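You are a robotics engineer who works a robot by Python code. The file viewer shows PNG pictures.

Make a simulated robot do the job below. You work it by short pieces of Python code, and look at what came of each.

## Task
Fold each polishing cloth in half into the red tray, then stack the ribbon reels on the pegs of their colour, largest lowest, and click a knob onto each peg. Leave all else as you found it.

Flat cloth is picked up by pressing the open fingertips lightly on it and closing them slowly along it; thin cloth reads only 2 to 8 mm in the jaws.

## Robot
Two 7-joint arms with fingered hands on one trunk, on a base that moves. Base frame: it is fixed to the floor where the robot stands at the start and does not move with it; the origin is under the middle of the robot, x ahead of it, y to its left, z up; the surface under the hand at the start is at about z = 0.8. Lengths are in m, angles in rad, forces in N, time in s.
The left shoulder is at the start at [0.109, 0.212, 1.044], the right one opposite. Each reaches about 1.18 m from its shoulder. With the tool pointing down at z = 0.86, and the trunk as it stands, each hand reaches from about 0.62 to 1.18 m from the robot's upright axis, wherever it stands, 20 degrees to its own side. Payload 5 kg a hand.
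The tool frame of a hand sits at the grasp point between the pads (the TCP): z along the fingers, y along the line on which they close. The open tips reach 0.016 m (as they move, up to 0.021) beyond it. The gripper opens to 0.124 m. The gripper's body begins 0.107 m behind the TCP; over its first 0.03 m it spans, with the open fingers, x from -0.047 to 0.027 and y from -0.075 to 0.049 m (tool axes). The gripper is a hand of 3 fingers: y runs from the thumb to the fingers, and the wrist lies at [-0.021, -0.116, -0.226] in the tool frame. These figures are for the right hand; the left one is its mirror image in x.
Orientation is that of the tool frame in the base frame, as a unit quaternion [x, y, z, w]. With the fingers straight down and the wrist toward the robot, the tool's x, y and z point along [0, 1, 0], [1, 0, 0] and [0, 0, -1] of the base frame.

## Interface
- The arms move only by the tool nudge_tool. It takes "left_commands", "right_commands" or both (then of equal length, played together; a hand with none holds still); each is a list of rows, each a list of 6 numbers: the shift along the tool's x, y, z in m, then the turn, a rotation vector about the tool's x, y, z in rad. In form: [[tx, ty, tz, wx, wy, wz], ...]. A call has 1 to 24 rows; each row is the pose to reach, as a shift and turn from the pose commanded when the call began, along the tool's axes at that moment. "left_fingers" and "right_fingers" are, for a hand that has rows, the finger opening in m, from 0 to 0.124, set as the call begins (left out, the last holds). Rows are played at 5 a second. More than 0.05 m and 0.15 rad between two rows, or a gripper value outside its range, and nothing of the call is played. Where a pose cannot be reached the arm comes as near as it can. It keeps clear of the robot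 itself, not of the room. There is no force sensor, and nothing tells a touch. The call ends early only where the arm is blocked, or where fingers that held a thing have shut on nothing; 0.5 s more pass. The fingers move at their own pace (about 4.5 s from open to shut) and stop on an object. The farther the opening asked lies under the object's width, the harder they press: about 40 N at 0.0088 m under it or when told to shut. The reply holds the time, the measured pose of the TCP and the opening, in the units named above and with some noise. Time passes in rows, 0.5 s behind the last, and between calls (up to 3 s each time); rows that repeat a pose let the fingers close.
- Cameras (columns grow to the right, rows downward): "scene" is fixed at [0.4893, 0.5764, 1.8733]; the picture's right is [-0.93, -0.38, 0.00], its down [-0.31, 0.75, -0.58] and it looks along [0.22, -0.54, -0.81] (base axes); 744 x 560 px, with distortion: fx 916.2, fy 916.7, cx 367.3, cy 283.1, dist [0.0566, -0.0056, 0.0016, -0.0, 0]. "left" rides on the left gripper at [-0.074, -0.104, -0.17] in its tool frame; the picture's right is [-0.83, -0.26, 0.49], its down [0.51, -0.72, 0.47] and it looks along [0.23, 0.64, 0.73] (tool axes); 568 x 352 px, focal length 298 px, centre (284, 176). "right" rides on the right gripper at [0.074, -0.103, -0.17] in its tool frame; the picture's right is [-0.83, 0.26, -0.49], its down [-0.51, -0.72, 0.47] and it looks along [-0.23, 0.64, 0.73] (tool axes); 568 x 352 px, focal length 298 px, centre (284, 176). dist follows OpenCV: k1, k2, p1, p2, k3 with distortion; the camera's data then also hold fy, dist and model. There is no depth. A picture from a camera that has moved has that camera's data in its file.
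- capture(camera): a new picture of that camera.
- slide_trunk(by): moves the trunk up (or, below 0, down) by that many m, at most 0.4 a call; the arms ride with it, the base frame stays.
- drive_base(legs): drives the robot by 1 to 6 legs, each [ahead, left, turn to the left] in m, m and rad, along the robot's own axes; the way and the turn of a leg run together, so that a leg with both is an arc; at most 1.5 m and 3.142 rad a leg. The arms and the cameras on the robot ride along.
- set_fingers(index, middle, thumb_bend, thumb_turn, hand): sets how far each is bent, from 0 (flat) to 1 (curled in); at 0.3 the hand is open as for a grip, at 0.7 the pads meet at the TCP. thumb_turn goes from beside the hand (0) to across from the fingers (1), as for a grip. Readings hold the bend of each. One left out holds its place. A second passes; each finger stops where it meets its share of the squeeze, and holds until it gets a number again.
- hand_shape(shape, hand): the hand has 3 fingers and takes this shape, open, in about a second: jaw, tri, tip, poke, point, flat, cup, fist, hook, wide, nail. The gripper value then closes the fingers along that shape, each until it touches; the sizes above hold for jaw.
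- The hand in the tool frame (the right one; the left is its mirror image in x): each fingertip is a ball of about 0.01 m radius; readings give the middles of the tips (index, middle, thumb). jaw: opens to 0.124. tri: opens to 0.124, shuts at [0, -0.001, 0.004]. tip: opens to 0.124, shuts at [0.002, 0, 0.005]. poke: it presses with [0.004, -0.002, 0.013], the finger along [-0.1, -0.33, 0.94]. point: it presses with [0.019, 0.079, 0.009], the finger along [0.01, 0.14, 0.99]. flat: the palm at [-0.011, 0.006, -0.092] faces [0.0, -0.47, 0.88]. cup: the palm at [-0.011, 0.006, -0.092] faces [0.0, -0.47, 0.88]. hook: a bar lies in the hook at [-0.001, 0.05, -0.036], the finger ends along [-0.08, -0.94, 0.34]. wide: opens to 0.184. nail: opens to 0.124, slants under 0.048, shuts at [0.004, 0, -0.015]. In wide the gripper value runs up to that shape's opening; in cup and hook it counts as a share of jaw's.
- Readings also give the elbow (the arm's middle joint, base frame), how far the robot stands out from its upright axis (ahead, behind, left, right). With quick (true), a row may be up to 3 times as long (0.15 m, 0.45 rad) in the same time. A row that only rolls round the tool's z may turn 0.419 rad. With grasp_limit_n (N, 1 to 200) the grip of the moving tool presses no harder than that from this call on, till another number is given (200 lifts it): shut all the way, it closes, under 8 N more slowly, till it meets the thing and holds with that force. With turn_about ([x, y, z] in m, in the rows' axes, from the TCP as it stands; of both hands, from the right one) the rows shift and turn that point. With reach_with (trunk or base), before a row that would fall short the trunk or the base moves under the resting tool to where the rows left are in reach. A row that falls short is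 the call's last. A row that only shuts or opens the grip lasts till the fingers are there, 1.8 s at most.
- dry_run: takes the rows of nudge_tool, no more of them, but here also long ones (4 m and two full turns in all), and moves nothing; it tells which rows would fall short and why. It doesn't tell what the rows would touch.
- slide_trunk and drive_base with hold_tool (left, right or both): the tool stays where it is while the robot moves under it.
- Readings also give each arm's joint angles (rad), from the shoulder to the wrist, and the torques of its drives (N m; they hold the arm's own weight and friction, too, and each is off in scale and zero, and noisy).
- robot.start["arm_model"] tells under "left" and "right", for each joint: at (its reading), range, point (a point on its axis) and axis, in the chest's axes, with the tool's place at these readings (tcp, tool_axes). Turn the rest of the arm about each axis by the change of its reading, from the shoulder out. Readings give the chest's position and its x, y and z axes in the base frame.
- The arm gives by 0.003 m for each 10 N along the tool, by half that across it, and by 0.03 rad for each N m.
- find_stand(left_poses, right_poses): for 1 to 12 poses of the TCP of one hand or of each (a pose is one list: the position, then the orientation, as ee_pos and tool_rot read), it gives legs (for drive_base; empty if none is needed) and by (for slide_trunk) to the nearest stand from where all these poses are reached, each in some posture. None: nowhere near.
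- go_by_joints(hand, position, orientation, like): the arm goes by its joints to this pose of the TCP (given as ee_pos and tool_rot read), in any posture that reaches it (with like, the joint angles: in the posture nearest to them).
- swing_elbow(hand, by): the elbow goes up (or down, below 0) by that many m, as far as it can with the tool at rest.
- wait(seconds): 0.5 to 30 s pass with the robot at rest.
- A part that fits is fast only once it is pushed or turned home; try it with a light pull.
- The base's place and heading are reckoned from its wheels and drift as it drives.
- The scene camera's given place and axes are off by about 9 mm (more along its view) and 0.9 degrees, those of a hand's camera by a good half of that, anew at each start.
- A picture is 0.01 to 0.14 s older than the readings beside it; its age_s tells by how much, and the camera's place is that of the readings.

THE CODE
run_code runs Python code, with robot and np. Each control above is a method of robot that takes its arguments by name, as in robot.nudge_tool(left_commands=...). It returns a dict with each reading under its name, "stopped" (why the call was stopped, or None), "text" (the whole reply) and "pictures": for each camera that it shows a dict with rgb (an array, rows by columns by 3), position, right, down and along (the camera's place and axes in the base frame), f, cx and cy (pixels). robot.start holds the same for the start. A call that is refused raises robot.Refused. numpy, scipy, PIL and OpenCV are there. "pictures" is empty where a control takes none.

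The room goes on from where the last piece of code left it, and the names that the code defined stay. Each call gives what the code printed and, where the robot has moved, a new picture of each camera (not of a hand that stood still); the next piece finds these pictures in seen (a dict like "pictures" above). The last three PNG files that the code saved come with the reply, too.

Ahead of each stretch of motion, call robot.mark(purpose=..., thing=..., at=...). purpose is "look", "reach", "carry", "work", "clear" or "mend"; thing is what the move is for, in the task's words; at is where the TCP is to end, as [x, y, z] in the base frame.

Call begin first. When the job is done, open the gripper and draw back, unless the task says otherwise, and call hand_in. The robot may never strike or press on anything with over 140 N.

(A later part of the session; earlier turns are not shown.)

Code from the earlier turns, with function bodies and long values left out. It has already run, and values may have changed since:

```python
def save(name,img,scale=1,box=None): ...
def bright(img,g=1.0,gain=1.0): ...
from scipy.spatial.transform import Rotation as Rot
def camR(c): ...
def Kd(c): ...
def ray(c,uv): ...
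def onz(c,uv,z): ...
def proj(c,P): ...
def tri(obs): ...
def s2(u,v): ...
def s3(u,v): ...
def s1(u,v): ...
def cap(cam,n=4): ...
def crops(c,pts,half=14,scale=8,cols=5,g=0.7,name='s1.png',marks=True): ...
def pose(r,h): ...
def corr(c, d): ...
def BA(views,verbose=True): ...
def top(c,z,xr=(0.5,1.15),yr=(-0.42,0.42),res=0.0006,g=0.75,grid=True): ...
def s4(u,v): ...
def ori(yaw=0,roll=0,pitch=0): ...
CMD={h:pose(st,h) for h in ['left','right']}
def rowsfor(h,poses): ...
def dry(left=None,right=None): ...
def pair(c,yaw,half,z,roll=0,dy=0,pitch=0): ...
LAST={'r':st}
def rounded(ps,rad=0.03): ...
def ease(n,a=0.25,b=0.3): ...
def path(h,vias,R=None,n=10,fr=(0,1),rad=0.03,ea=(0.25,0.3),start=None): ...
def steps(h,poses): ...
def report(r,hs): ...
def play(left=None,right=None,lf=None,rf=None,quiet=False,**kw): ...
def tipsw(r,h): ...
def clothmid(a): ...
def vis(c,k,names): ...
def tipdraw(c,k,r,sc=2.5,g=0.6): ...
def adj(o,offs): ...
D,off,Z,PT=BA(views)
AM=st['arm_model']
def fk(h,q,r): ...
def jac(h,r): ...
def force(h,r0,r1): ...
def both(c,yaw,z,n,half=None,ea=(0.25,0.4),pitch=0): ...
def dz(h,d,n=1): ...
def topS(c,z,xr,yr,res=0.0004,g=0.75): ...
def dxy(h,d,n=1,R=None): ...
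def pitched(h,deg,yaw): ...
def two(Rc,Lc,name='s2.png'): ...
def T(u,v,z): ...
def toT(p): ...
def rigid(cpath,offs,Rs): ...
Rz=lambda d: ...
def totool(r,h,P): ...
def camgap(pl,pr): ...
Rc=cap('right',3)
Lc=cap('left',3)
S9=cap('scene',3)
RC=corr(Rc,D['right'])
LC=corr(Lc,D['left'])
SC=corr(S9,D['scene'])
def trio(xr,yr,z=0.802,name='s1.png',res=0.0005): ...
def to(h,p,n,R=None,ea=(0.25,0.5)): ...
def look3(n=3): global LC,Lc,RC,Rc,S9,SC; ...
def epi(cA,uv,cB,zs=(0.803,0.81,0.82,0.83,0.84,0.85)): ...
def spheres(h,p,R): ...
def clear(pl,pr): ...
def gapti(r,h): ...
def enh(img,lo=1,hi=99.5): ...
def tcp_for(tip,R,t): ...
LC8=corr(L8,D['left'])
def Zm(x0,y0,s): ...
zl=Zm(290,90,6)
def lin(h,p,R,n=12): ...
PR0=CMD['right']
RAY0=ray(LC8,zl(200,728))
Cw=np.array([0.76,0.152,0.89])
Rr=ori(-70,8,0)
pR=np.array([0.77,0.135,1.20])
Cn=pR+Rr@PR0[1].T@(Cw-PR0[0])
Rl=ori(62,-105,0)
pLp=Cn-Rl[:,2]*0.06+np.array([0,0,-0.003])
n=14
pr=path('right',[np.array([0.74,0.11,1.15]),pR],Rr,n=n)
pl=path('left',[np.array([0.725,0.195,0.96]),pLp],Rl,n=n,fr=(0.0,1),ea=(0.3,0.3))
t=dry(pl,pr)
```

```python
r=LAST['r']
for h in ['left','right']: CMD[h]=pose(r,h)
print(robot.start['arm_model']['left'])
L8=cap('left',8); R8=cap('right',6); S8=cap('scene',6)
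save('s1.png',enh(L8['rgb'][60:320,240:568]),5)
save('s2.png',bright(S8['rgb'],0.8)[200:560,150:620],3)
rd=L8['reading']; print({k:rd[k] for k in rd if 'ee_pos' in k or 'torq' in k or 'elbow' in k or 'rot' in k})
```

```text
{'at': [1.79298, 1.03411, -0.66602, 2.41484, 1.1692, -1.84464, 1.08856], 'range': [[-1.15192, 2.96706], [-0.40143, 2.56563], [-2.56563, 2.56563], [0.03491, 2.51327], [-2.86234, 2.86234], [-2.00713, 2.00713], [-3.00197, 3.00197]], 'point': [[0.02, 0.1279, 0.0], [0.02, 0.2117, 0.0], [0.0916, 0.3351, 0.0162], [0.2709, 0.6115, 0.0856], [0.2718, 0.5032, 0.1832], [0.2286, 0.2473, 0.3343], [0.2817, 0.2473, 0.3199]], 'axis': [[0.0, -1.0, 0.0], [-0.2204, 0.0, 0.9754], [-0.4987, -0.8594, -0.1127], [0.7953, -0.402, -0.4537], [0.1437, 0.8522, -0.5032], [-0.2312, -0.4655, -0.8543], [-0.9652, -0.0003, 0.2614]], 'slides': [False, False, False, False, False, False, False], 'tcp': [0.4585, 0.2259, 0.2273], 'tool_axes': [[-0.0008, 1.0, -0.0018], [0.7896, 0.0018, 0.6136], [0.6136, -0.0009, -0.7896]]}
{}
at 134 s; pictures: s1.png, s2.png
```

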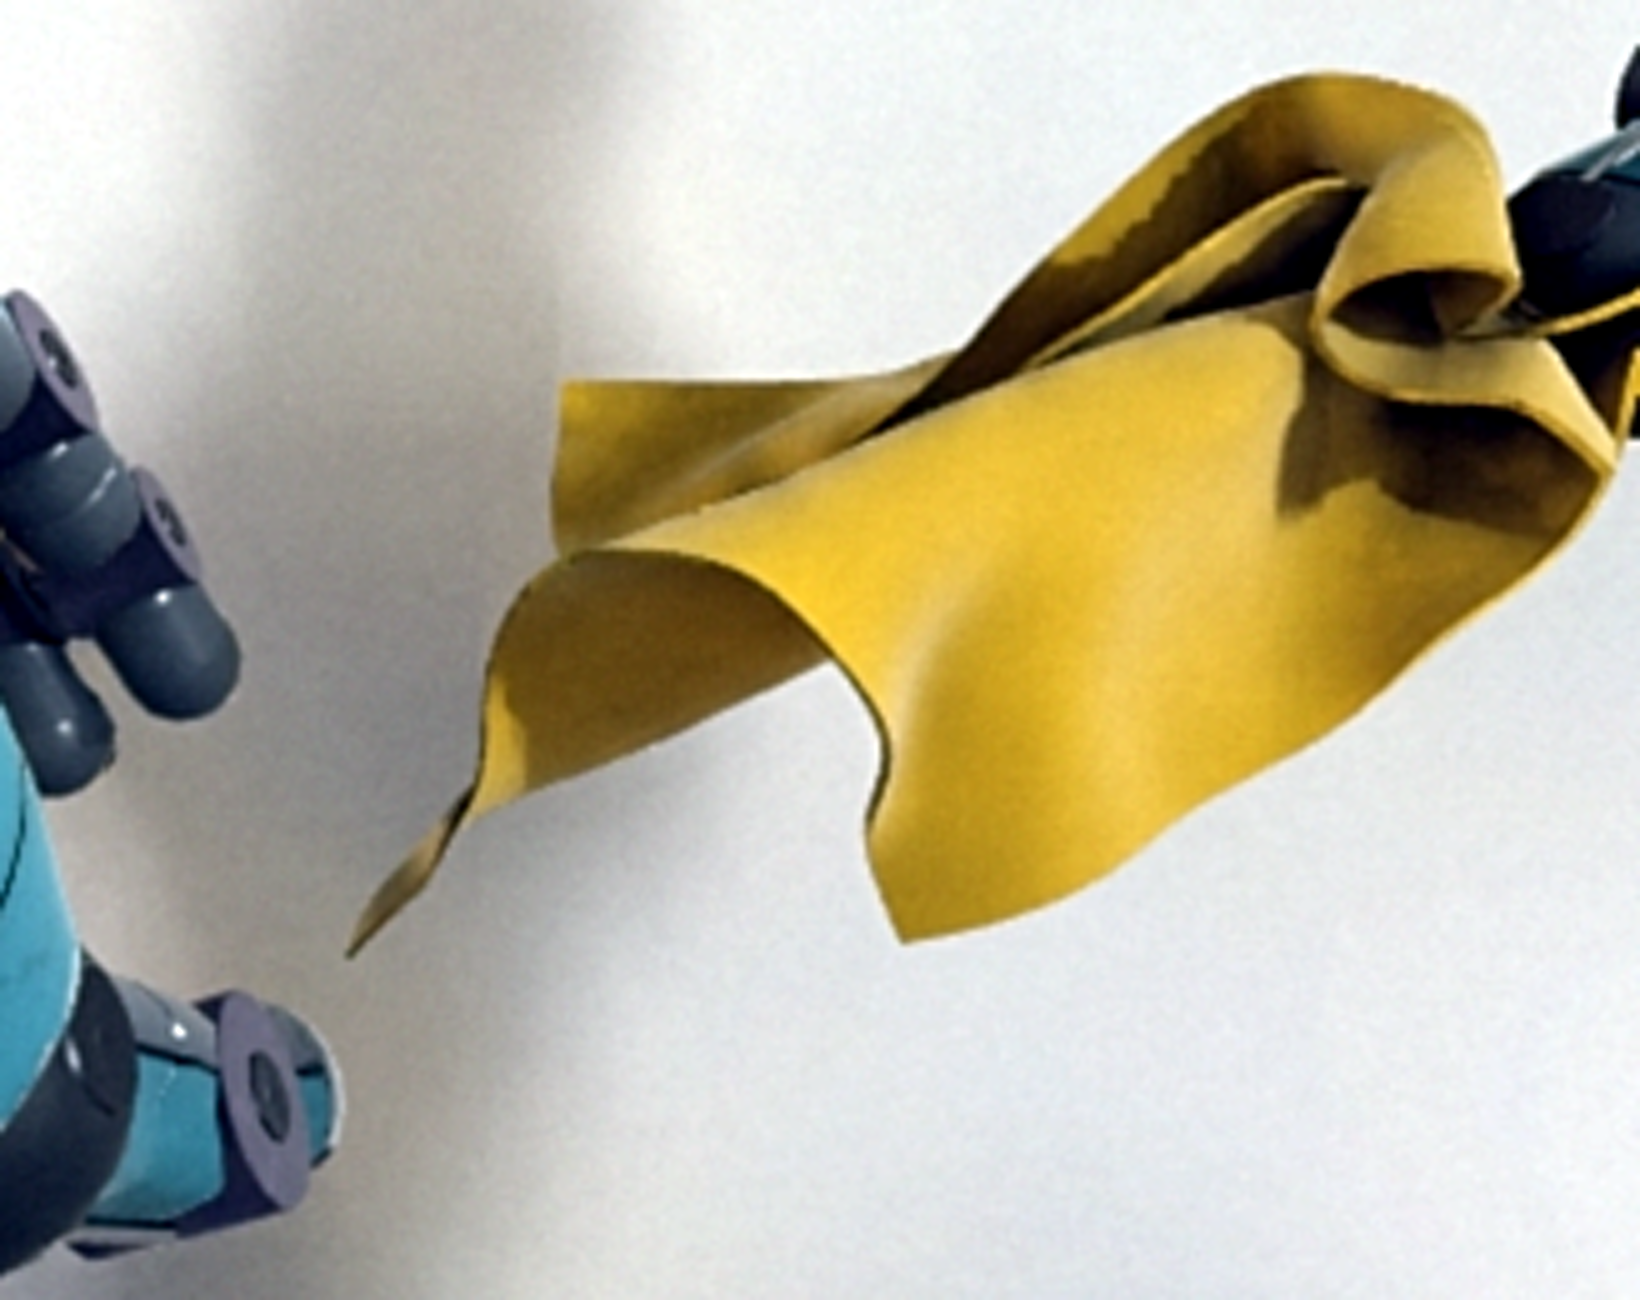

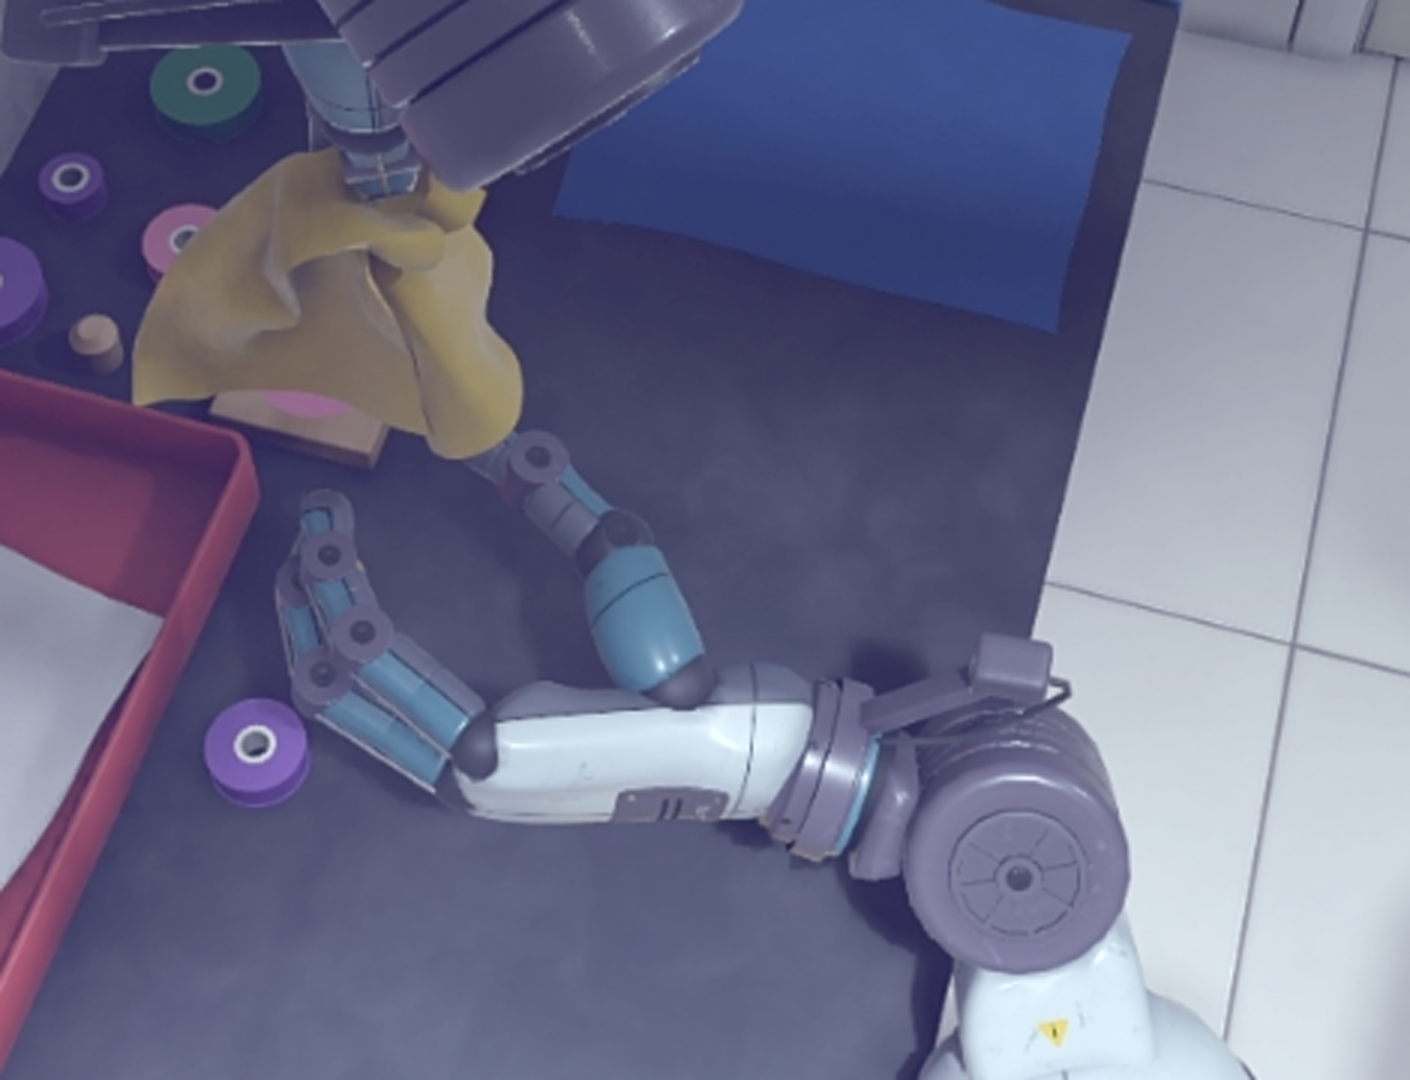

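```python
LC8=corr(L8,D['left']);RC8=corr(R8,D['right']);SC8=corr(S8,D['scene'])
zl=Zm(240,60,5)
pn,Rn=CMD['right']; M=Rn@PR0[1].T
o0=pn+M@(RAY0[0]-PR0[0]); v0=M@RAY0[1]
o1,v1=ray(LC8,zl(350,957))
def tri2(rs):
    A=np.zeros((3,3));b=np.zeros(3)
    for o,v in rs:
        Mm=np.eye(3)-np.outer(v,v);A+=Mm;b+=Mm@o
    p=np.linalg.solve(A,b); return p,[np.linalg.norm(np.cross(p-o,v)) for o,v in rs]
Cc,e=tri2([(o0,v0),(o1,v1)]); print(Cc,e,totool(r,'left',Cc),np.linalg.norm(Cc-pn))
```

```text
[0.8235 0.1109 1.0086] [np.float64(0.0033348039036693524), np.float64(0.003334803903669574)] [-0.001   0.0061  0.0621] 0.19597960308572818
at 134 s; pictures: none, as the robot has not moved
```

```python
from scipy.optimize import least_squares
def fkR(h,q,r):
    m=AM[h]; Tm=np.eye(4)
    for i in range(7):
        p=np.array(m['point'][i]);a=np.array(m['axis'][i]);a=a/np.linalg.norm(a)
        Rj=Rot.from_rotvec(a*(q[i]-m['at'][i])).as_matrix(); Tj=np.eye(4);Tj[:3,:3]=Rj;Tj[:3,3]=p-Rj@p; Tm=Tm@Tj
    C=np.array(r['chest axes']).T
    return C@Tm[:3,:3]@np.array(m['tool_axes']).T
def ik(h,p,R,ez,q0,r):
    def f(q):
        t,ps,ax=fk(h,q,r)
        return np.r_[t-p,0.3*Rot.from_matrix(R.T@fkR(h,q,r)).as_rotvec(),ps[3][2]-ez]
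    s=least_squares(f,q0); return s.x,np.abs(s.fun).max()
q=np.array(r['left_joint angles']); t,ps,ax=fk('left',q,r); print(t,np.round(ps,3),Rot.from_matrix(CMD['left'][1].T@fkR('left',q,r)).magnitude())
def edge_gap(h,q,r):
    t,ps,ax=fk(h,q,r); a,b=ps[3],ps[5]; out=[]
    for s in np.linspace(0.2,0.8,13):
        P=a+(b-a)*s; xe=0.555-0.093*P[1]
        out.append(np.hypot(max(0,xe-P[0]),max(0,P[2]-0.80)))
    return round(min(out),3)
print('now',edge_gap('left',q,r))
for ez in [0.7,0.75,0.8,0.85,0.9,0.95,1.0]:
    q,e=ik('left',*CMD['left'],ez,q,r); print(ez,q.round(2),round(e,4),fk('left',q,r)[1][3].round(3),edge_gap('left',q,r))
```

```text
[0.7692 0.1367 0.9938] [[0.109 0.127 1.043]
 [0.109 0.211 1.043]
 [0.152 0.269 0.92 ]
 [0.288 0.39  0.636]
 [0.384 0.314 0.714]
 [0.526 0.149 0.921]
 [0.579 0.155 0.932]] 0.0009443513346611372
now 0.086
0.7 [ 1.14  0.62 -0.62  2.31 -0.57 -1.16  2.71] 0.0 [0.319 0.472 0.7  ] 0.088
0.75 [ 1.27  0.73 -0.78  2.31 -0.57 -1.24  2.85] 0.0 [0.339 0.512 0.75 ] 0.093
0.8 [ 1.41  0.82 -0.94  2.31 -0.56 -1.32  2.98] 0.0 [0.358 0.541 0.8  ] 0.1
0.85 [ 1.57  0.88 -1.13  2.31 -0.54 -1.39  3.09] 0.0 [0.376 0.56  0.85 ] 0.111
0.9 [ 1.74  0.92 -1.33  2.31 -0.51 -1.45  3.2 ] 0.0 [0.392 0.571 0.9  ] 0.122
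0.95 [ 1.93  0.93 -1.55  2.31 -0.48 -1.51  3.31] 0.0 [0.407 0.575 0.95 ] 0.131
1.0 [ 2.12  0.93 -1.76  2.31 -0.44 -1.56  3.42] 0.0 [0.421 0.572 1.   ] 0.14
at 134 s; pictures: none, as the robot has not moved
```

```python
pl0,Rl0=CMD['left']; pr0,Rr0=CMD['right']
rel=(pl0+Rl0@np.array([0.018,-0.006,0.0]))-Cc; print(rel)
dl=np.array([0,0,0.028]); dr=rel+dl
pl=to('left',pl0+dl,5); pl=pl+[pl[-1]]*3
for dy in [0,3,6,10]:
    Rr1=Rot.from_euler('z',dy,degrees=True).as_matrix()@Rr0
    tgt=Cc+dr-Rot.from_euler('z',dy,degrees=True).as_matrix()@(Cc-pr0)
    pr=path('right',[tgt],Rr1,n=8,ea=(0.4,0.5))
    print(dy,tgt.round(3),dry(pl,pr)[:200].replace('\n',' | '))
```

```text
[-0.0543  0.0191 -0.0323]
0 [0.714 0.152 1.191] right hand would fall short: row 6, 7, 8 (row 6: joint 1, 6 at its end (1 is at the shoulder); short by 0.009 m and 0.017 rad; the last pose is in reach with the trunk moved by 0.05 m; with reach_with
3 [0.713 0.149 1.191] every row is in reach | left fingertips at the last pose, as now bent (base frame): [[0.788, 0.164, 1.031], [0.793, 0.161, 1.008], [0.755, 0.107, 1.022]] | right fingertips at the last pose, as now bent (
6 [0.712 0.146 1.191] every row is in reach | left fingertips at the last pose, as now bent (base frame): [[0.788, 0.164, 1.031], [0.793, 0.161, 1.008], [0.755, 0.107, 1.022]] | right fingertips at the last pose, as now bent (
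10 [0.711 0.142 1.191] every row is in reach | left fingertips at the last pose, as now bent (base frame): [[0.788, 0.164, 1.031], [0.793, 0.161, 1.008], [0.755, 0.107, 1.022]] | right fingertips at the last pose, as now bent (
at 134 s; pictures: scene
```

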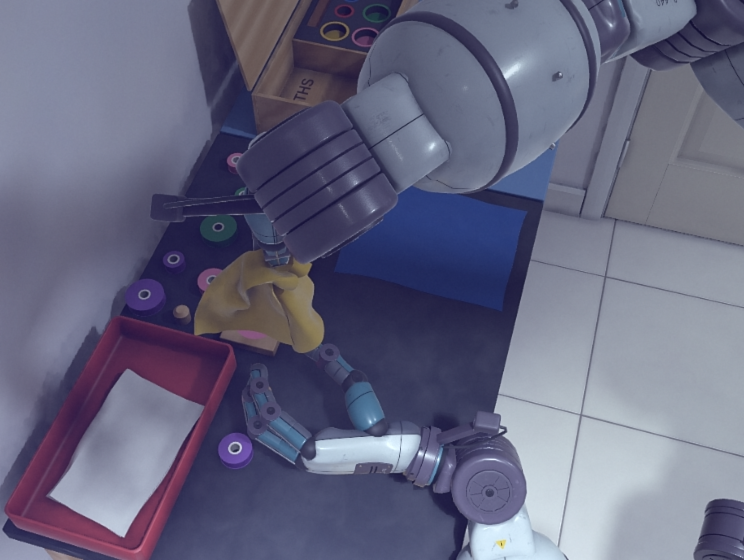

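```python
dy=5
Rz5=Rot.from_euler('z',dy,degrees=True).as_matrix()
Rr1=Rz5@Rr0; tgt=Cc+dr-Rz5@(Cc-pr0)
pr=path('right',[tgt],Rr1,n=8,ea=(0.4,0.5))
print(clear(pl,pr))
robot.mark(purpose='mend',thing='yellow polishing cloth',at=pl[-1][0].round(3).tolist())
r=play(pl,pr)
print(r['left_elbow'],edge_gap('left',r['left_joint angles'],r))
```

```text
(np.float64(0.1423), 4, 8, 8)
t 135.9 stopped None
left pos [0.7693 0.1375 1.0218] err mm [ 0.6  0.7 -0.2] rot err [ 0.001 -0.002 -0.002] w 0.0449
   tips [[-0.0083, 0.0322, 0.0052], [0.0156, 0.0326, 0.0055], [-0.0003, -0.0333, 0.0041]] bend [0.56, 0.56, 0.56, 1.0] tq [27.87, 6.46, 10.36, 10.42, -1.12, 1.24, -0.27]
right pos [0.7126 0.1467 1.1908] err mm [ 0.5 -0.3 -0.2] rot err [0.006 0.002 0.004] w 0.0
   tips [[0.0102, 0.0078, 0.0062], [-0.0156, 0.0142, 0.0025], [-0.0045, -0.0018, 0.0027]] bend [0.69, 0.7, 0.7, 1.0] tq [36.17, 14.38, 13.05, -12.67, -0.99, 0.56, 0.31]
[0.3092, 0.3902, 0.6471] 0.094
at 136 s; pictures: scene, right, left
```

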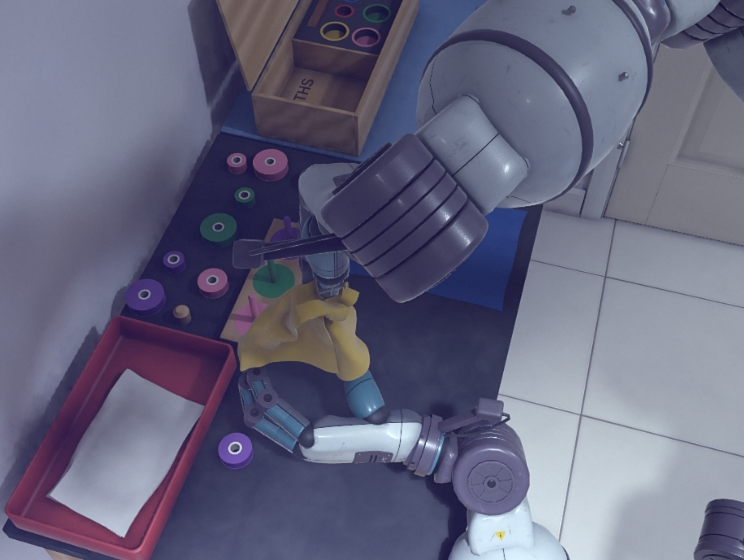

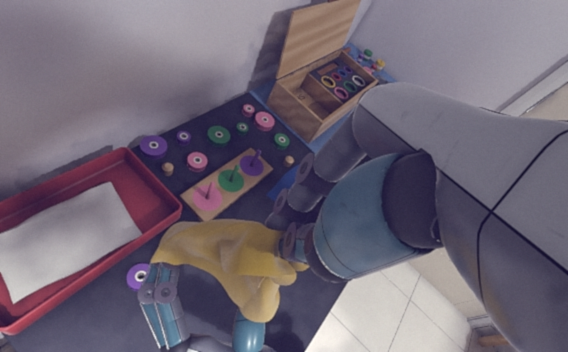

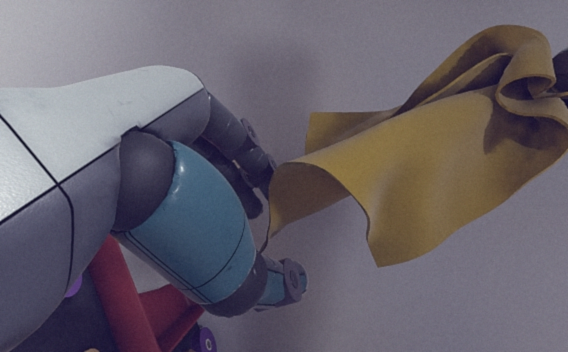

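```python
look3(6)
save('s1.png',tipdraw(Lc,'left',LAST['r'],sc=5,g=0.6)[300:1700,1000:2600])
save('s2.png',bright(S9['rgb'],0.8)[250:480,200:420],5)
save('s3.png',bright(Rc['rgb'],0.7)[180:352,100:380],5)
```

```text
at 137 s; pictures: s1.png, s2.png, s3.png
```

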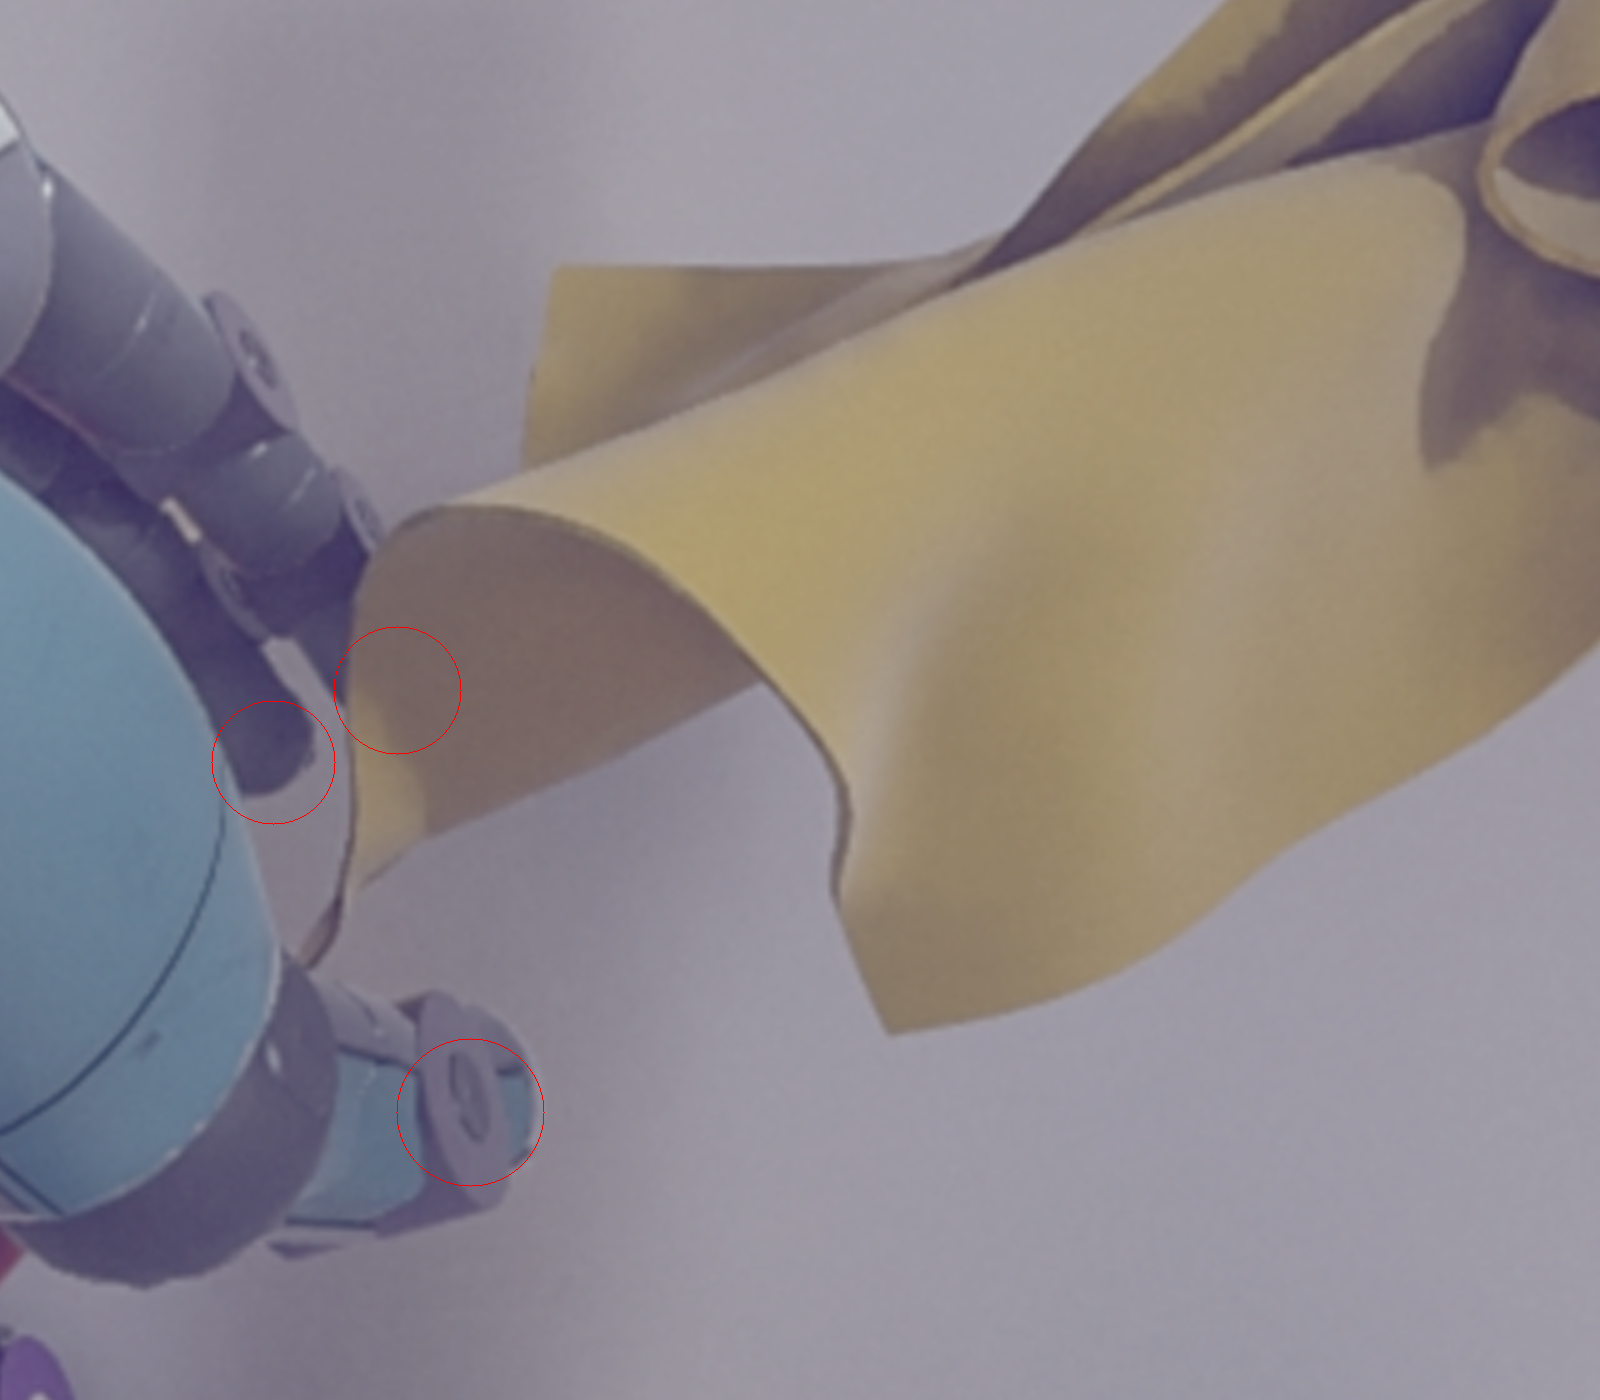

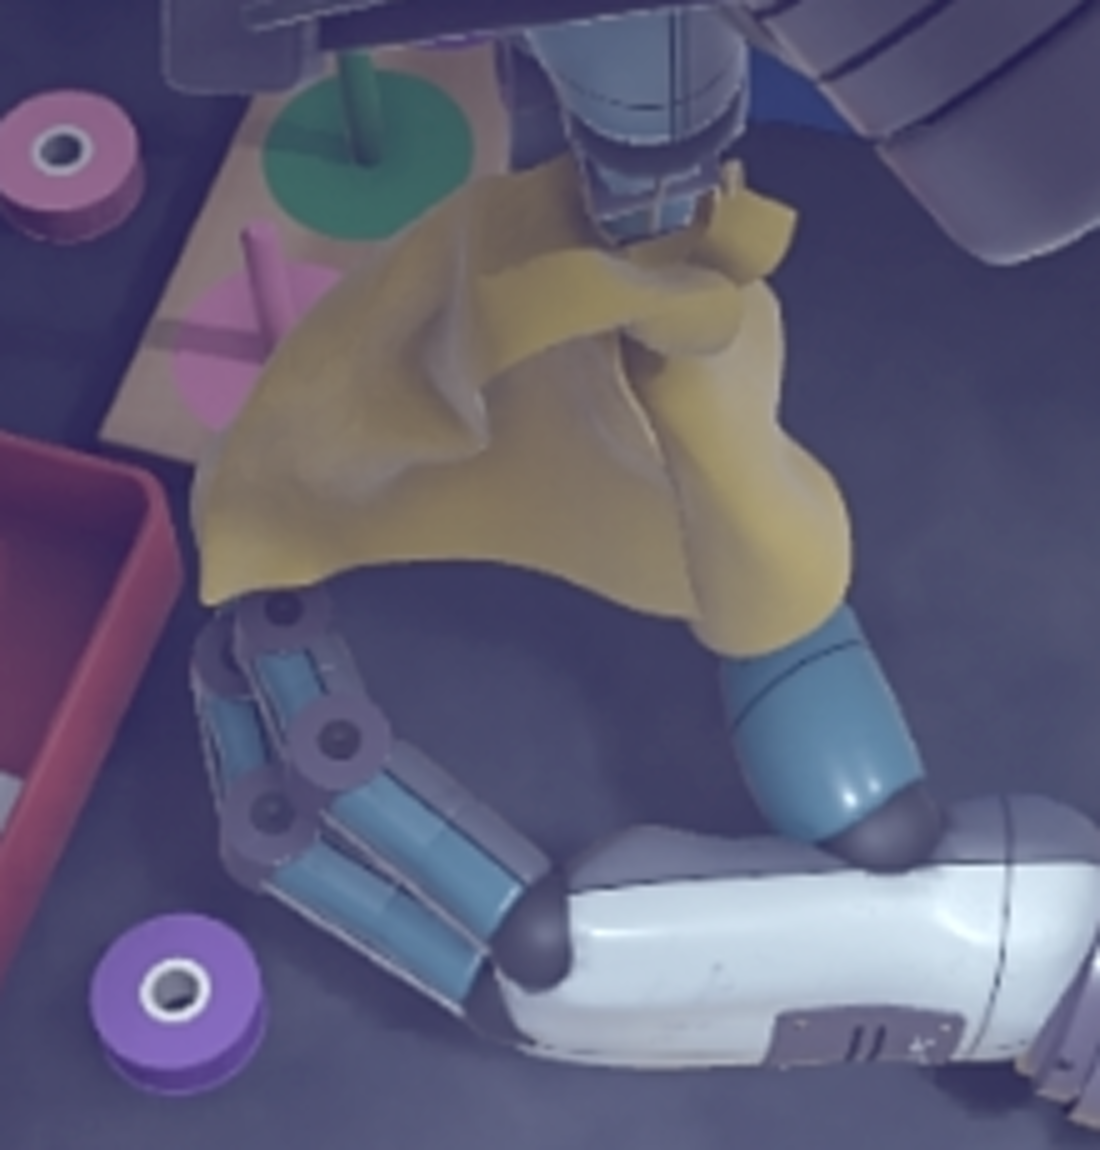

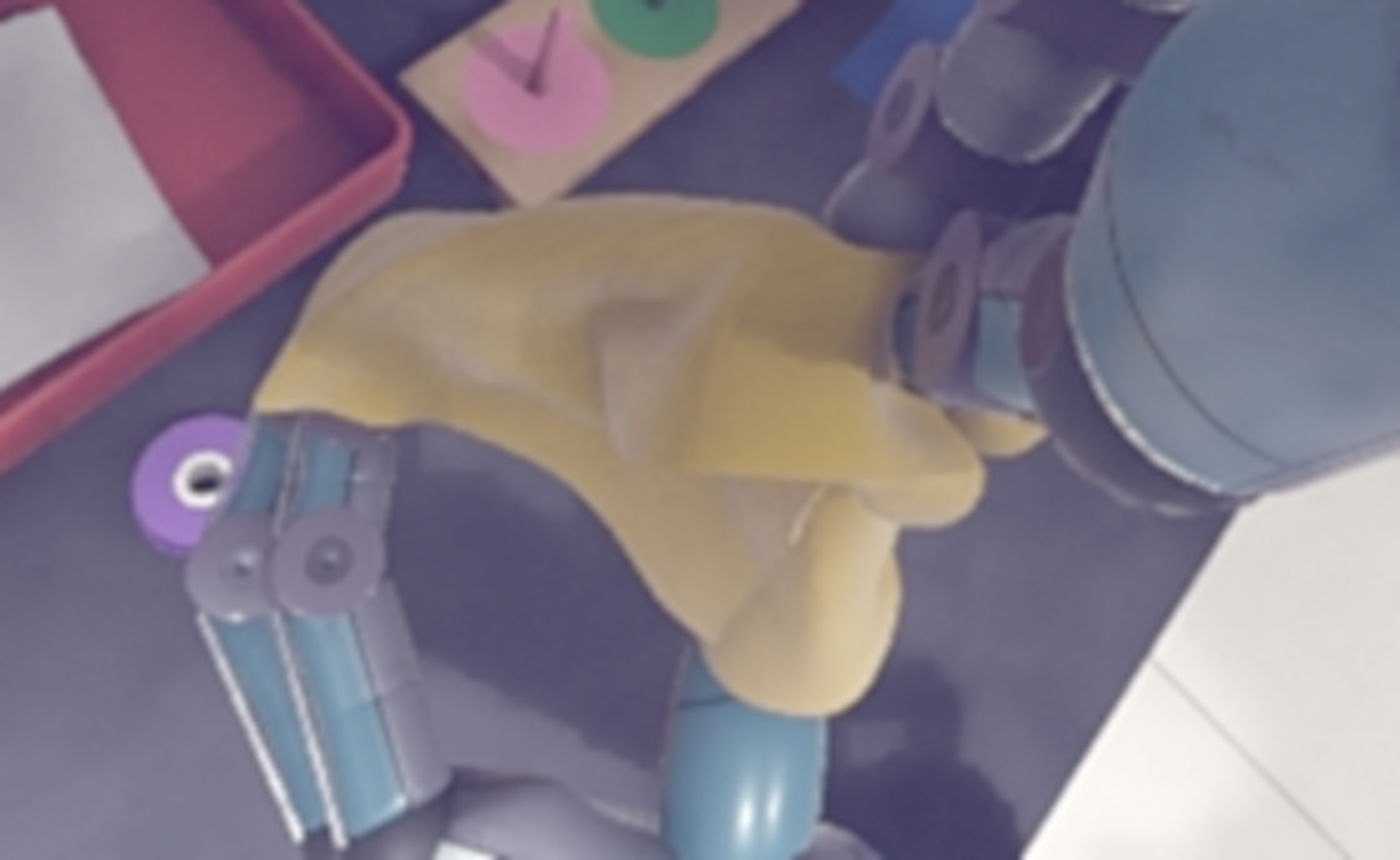

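```python
r=LAST['r']; p2_,R2_=pose(r,'right'); M2=R2_@Rr0.T
def mv(rayv): return (p2_+M2@(rayv[0]-pr0),M2@rayv[1])
zl2=lambda u,v:((u+1000+0.5)/5-0.5,(v+300+0.5)/5-0.5)
print('pred px',(proj(LC,pose(r,'left')[0]+pose(r,'left')[1]@np.array([0.018,-0.006,0]))+0.5)*5-[1000,300])
Cn2=p2_+M2@(Cc-pr0); print(totool(r,'left',Cn2),(proj(LC,Cn2)+0.5)*5-[1000,300])
for nm,a,b in [('tip',(350,957),(288,975)),('kink',(425,880),(335,945)),('kink2',(520,800),(420,840)),('fr',(905,940),(890,1035)),('crease',(562,382),(555,267))]:
    p,e=tri2([mv(ray(LC8,zl(*a))),ray(LC,zl2(*b))]); print(nm,totool(r,'left',p).round(4),np.round(e,4))
p,e=tri2([mv((o0,v0)),mv((o1,v1)),ray(LC,zl2(288,975))]); print(totool(r,'left',p),e)
p,e=tri([(LC,zl2(555,267)),(SC,(200+210/5,250+602/5)),(RC,(100+255/5,180+410/5))]); print('crease',totool(r,'left',p),e)
```

```text
pred px [292.0184 976.8531]
[ 0.0181 -0.006  -0.0005] [289.5677 976.1936]
tip [0.023  0.0003 0.0074] [0.0013 0.0013]
kink [-0.0072 -0.0242 -0.0381] [0.0027 0.0027]
kink2 [-0.0262 -0.0277 -0.0513] [0.0014 0.0014]
fr [-0.0577 -0.0622 -0.0416] [0.0002 0.0002]
crease [-0.0626  0.0713 -0.0167] [0.0014 0.0014]
[ 0.0181 -0.006  -0.0005] [np.float64(0.0033925251185280415), np.float64(0.0032771361419129713), np.float64(0.00011733336240588813)]
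crease [-0.0634  0.0651 -0.0138] [np.float64(0.005236387981693088), np.float64(0.0042062771468905765), np.float64(0.002841326708899611)]
at 137 s; pictures: none, as the robot has not moved
```

```python
p,R_=CMD['left']
pl=to('left',p+R_@np.array([-0.005,0.002,-0.004]),3); pl=pl+[pl[-1]]*5
robot.mark(purpose='reach',thing='yellow polishing cloth',at=pl[-1][0].round(3).tolist())
r=play(pl,None,lf=0.0)
print(gapti(r,'left'))
look3(4)
save('s1.png',tipdraw(Lc,'left',LAST['r'],sc=5,g=0.6)[300:1700,1000:2600])
save('s2.png',bright(S9['rgb'],0.8)[250:480,200:420],5)
```

```text
t 139.2 stopped None
left pos [0.7653 0.1416 1.0256] err mm [-0.1  0.6 -0.5] rot err [ 0.001 -0.002 -0.002] w 0.0
   tips [[-0.0072, 0.0106, 0.0047], [0.0159, 0.0049, 0.0044], [-0.0003, -0.0098, 0.0048]] bend [0.7, 0.71, 0.7, 1.0] tq [27.53, 6.9, 10.09, 10.05, -1.11, 1.25, -0.21]
(np.float64(0.0215), np.float64(0.0219))
at 139 s; pictures: scene, left, s1.png, s2.png
```

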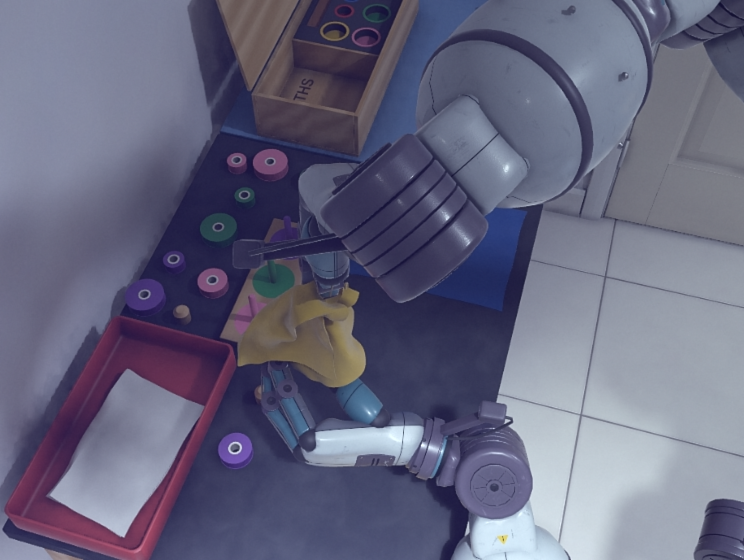

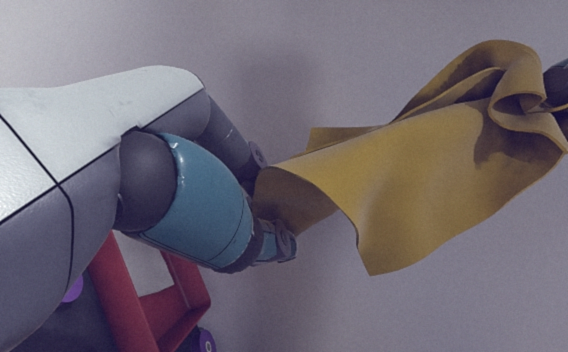

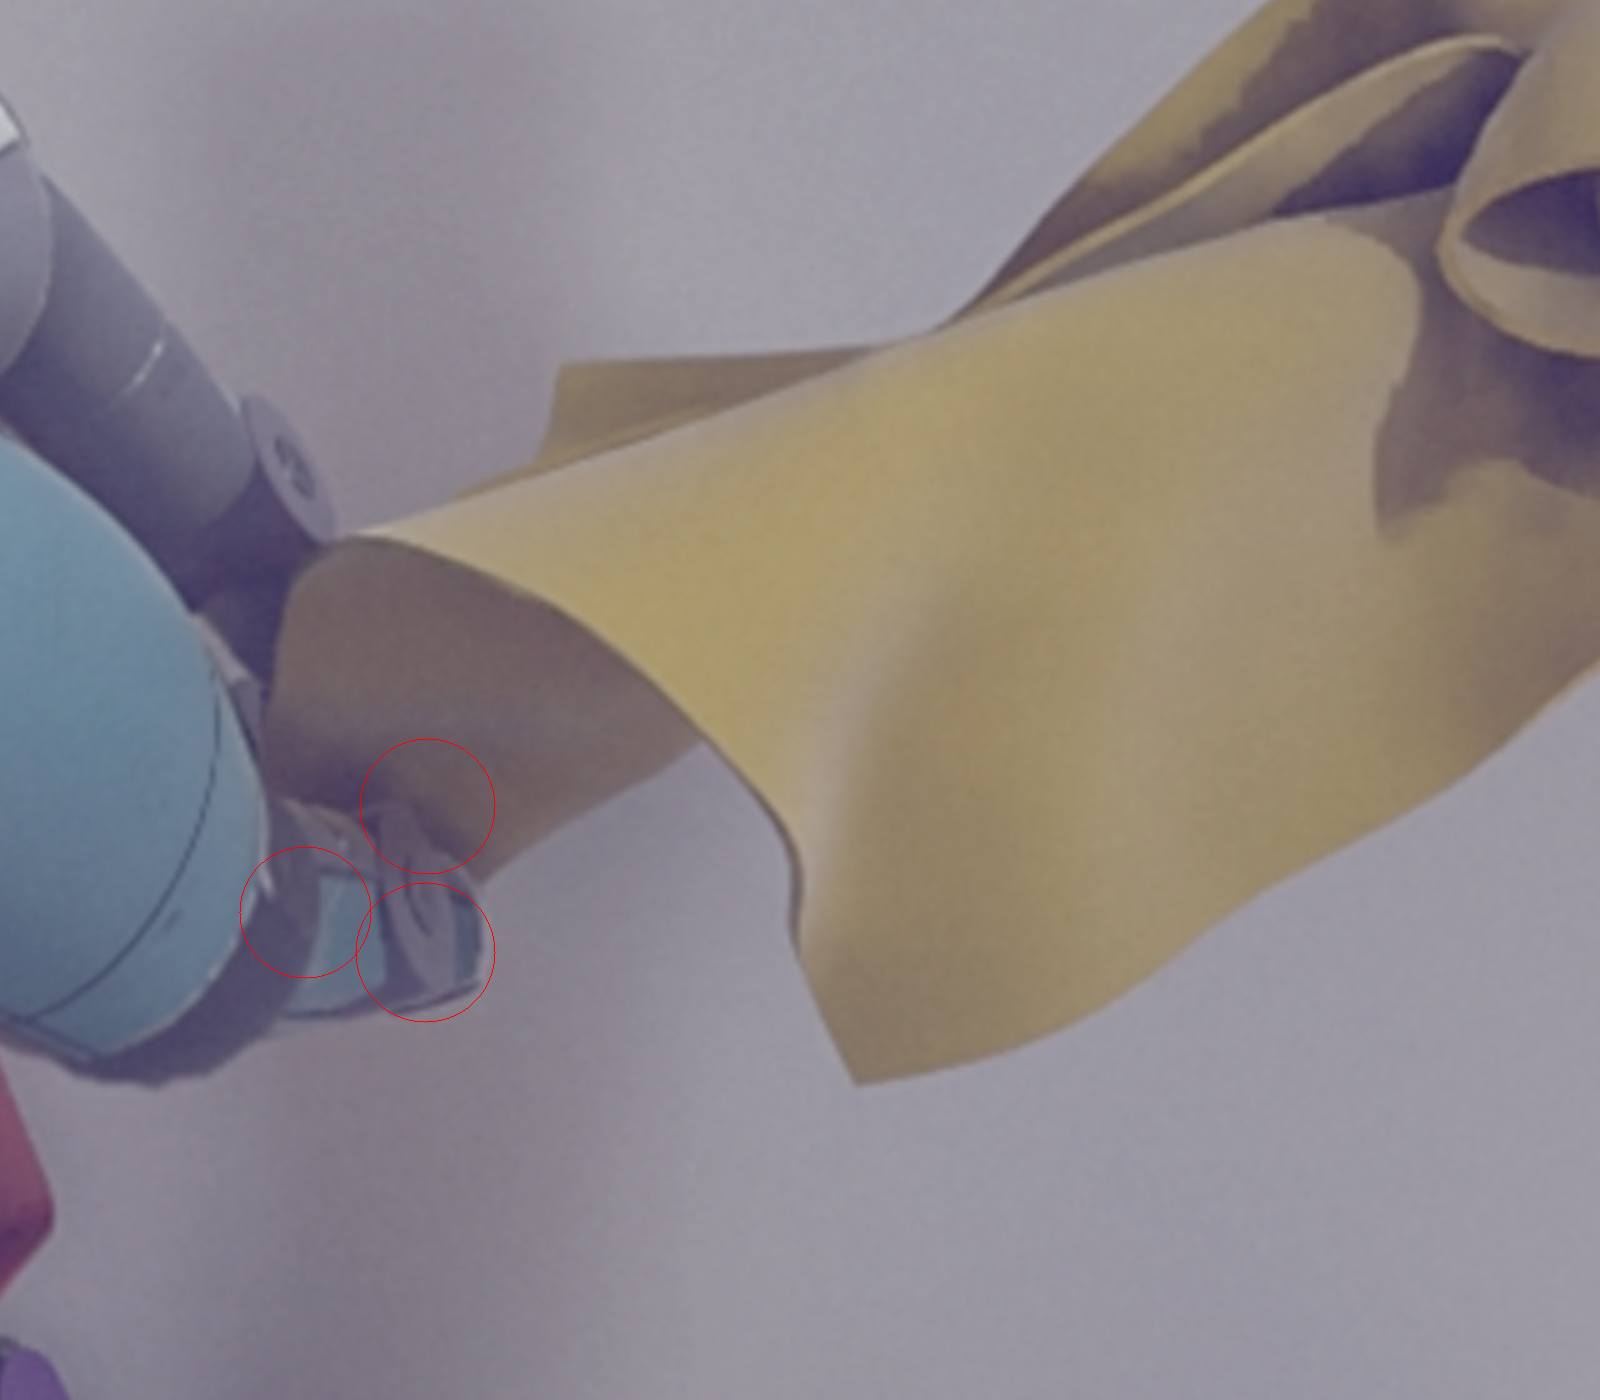

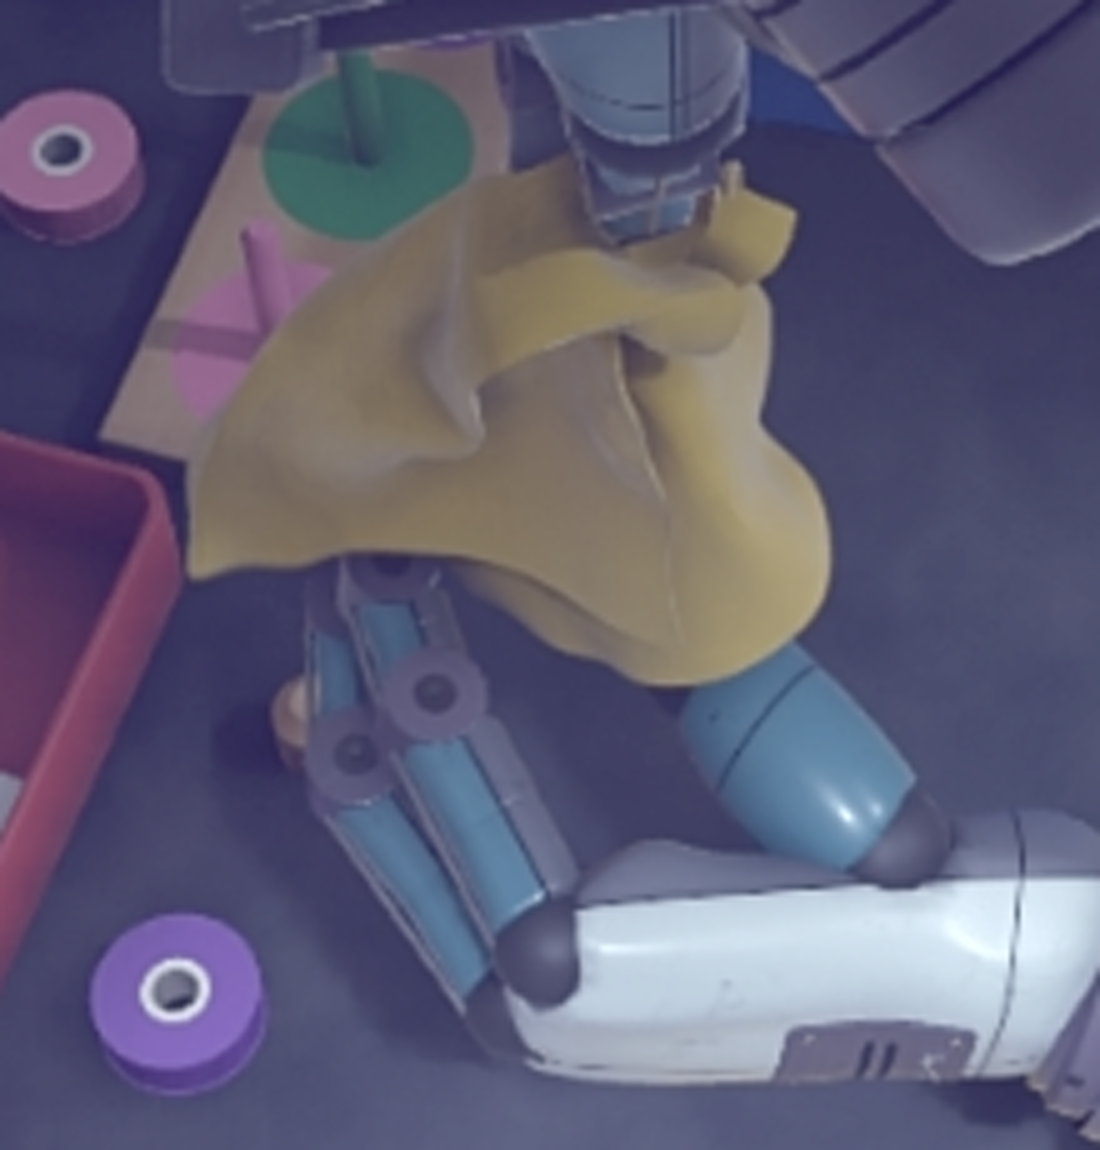

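```python
n=17
pl=path('left',[np.array([0.765,0.185,1.07]),np.array([0.745,0.215,1.135])],ori(2,-10,0),n=n,rad=0.04,ea=(0.15,0.2))
pr=path('right',[np.array([0.72,0.085,1.175]),np.array([0.735,0.065,1.12])],ori(8,22,0),n=n,fr=(0,0.85),rad=0.04,ea=(0.15,0.2))
print(steps('left',pl),steps('right',pr),clear(pl,pr)); t=dry(pl,pr); print(t)
print([round(float(np.linalg.norm(a[0]-b[0])),3) for a,b in zip(pl,pr)])
print([(p+R_@np.array([0.021,-0.116,-0.226])).round(2).tolist() for p,R_ in pl[::2]])
```

```text
(np.float64(0.00943806106654042), 0.12758825840005023) (np.float64(0.008305497787238172), 0.1020714828599087) (np.float64(0.0773), 16, 0, 0)
every row is in reach
left fingertips at the last pose, as now bent (base frame): [[0.752, 0.207, 1.13], [0.744, 0.232, 1.128], [0.739, 0.216, 1.131]]
right fingertips at the last pose, as now bent (base frame): [[0.742, 0.078, 1.118], [0.751, 0.054, 1.112], [0.734, 0.062, 1.117]]
[0.171, 0.166, 0.159, 0.153, 0.148, 0.144, 0.141, 0.138, 0.136, 0.135, 0.135, 0.135, 0.138, 0.142, 0.146, 0.149, 0.151]
[[0.52, 0.16, 0.96], [0.52, 0.2, 1.0], [0.52, 0.24, 1.06], [0.53, 0.27, 1.12], [0.55, 0.29, 1.18], [0.57, 0.3, 1.24], [0.59, 0.29, 1.3], [0.62, 0.28, 1.34], [0.63, 0.27, 1.35]]
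at 141 s; pictures: scene
```

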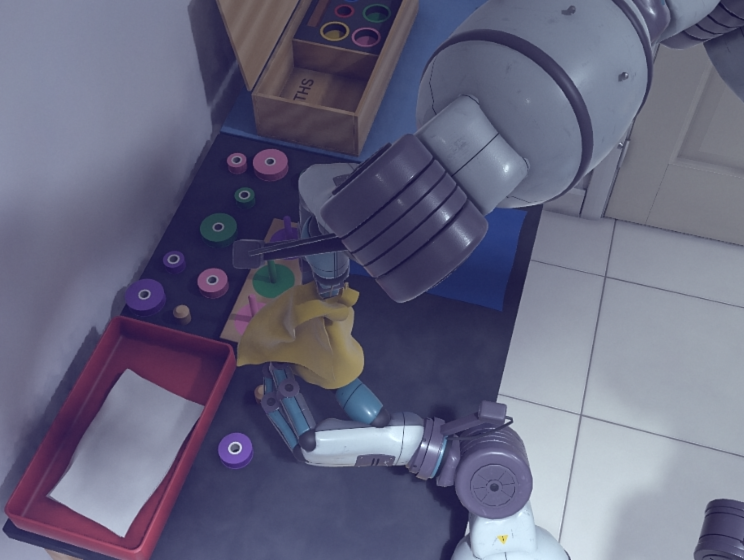

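```python
def simarm(h,poses,r,q0=None):
    q=np.array(r[h+'_joint angles'] if q0 is None else q0,float); out=[]
    lim=np.array(AM[h]['range'])
    for p,R_ in poses:
        for it in range(12):
            t,ps,ax=fk(h,q,r)
            J=np.array([np.r_[np.cross(a,t-pp),0.3*a] for pp,a in zip(ps,ax)]).T
            e=np.r_[p-t,0.3*Rot.from_matrix(R_@fkR(h,q,r).T).as_rotvec()]
            q=q+np.clip(J.T@np.linalg.solve(J@J.T+1e-5*np.eye(6),e),-0.05,0.05)
        out.append(q.copy())
    return out
def edge_gap(h,q,r):
    t,ps,ax=fk(h,q,r); a,b=ps[3],ps[5]; out=[]
    for s in np.linspace(0.0,0.8,17):
        P=a+(b-a)*s; xe=0.555-0.093*min(P[1],0.33)
        out.append(np.sqrt(max(0,xe-P[0])**2+max(0,P[2]-0.80)**2+max(0,P[1]-0.33)**2))
    return round(min(out),3)
r=LAST['r']
for q in simarm('left',pl,r): print(q.round(2),fk('left',q,r)[1][3].round(2),edge_gap('left',q,r))
```

```text
[ 1.08  0.45 -0.41  2.35 -0.44 -1.09  2.39] [0.31 0.41 0.66] 0.1
[ 1.11  0.51 -0.41  2.36 -0.32 -1.11  2.34] [0.32 0.43 0.68] 0.106
[ 1.17  0.61 -0.41  2.37 -0.16 -1.14  2.27] [0.33 0.48 0.71] 0.115
[ 1.23  0.71 -0.41  2.38  0.02 -1.16  2.19] [0.34 0.51 0.75] 0.136
[ 1.31  0.8  -0.42  2.37  0.19 -1.17  2.11] [0.34 0.55 0.79] 0.167
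[ 1.39  0.88 -0.44  2.35  0.36 -1.18  2.02] [0.34 0.57 0.83] 0.2
[ 1.49  0.94 -0.47  2.32  0.53 -1.19  1.92] [0.35 0.59 0.87] 0.233
[ 1.59  0.99 -0.52  2.28  0.69 -1.22  1.8 ] [0.35 0.6  0.9 ] 0.263
[ 1.69  1.   -0.56  2.24  0.83 -1.26  1.67] [0.36 0.61 0.93] 0.287
[ 1.79  1.   -0.6   2.19  0.95 -1.32  1.54] [0.37 0.6  0.95] 0.306
[ 1.88  0.99 -0.64  2.13  1.05 -1.4   1.42] [0.38 0.6  0.97] 0.321
[ 1.97  0.96 -0.68  2.08  1.13 -1.49  1.3 ] [0.4  0.59 0.99] 0.332
[ 2.05  0.93 -0.72  2.02  1.19 -1.57  1.2 ] [0.41 0.58 1.01] 0.341
[ 2.13  0.9  -0.77  1.96  1.24 -1.66  1.1 ] [0.43 0.57 1.03] 0.348
[ 2.18  0.88 -0.8   1.91  1.27 -1.72  1.02] [0.44 0.56 1.05] 0.352
[ 2.21  0.86 -0.82  1.88  1.28 -1.77  0.98] [0.44 0.56 1.06] 0.354
[ 2.22  0.85 -0.83  1.86  1.29 -1.79  0.95] [0.45 0.55 1.06] 0.354
at 141 s; pictures: none, as the robot has not moved
```

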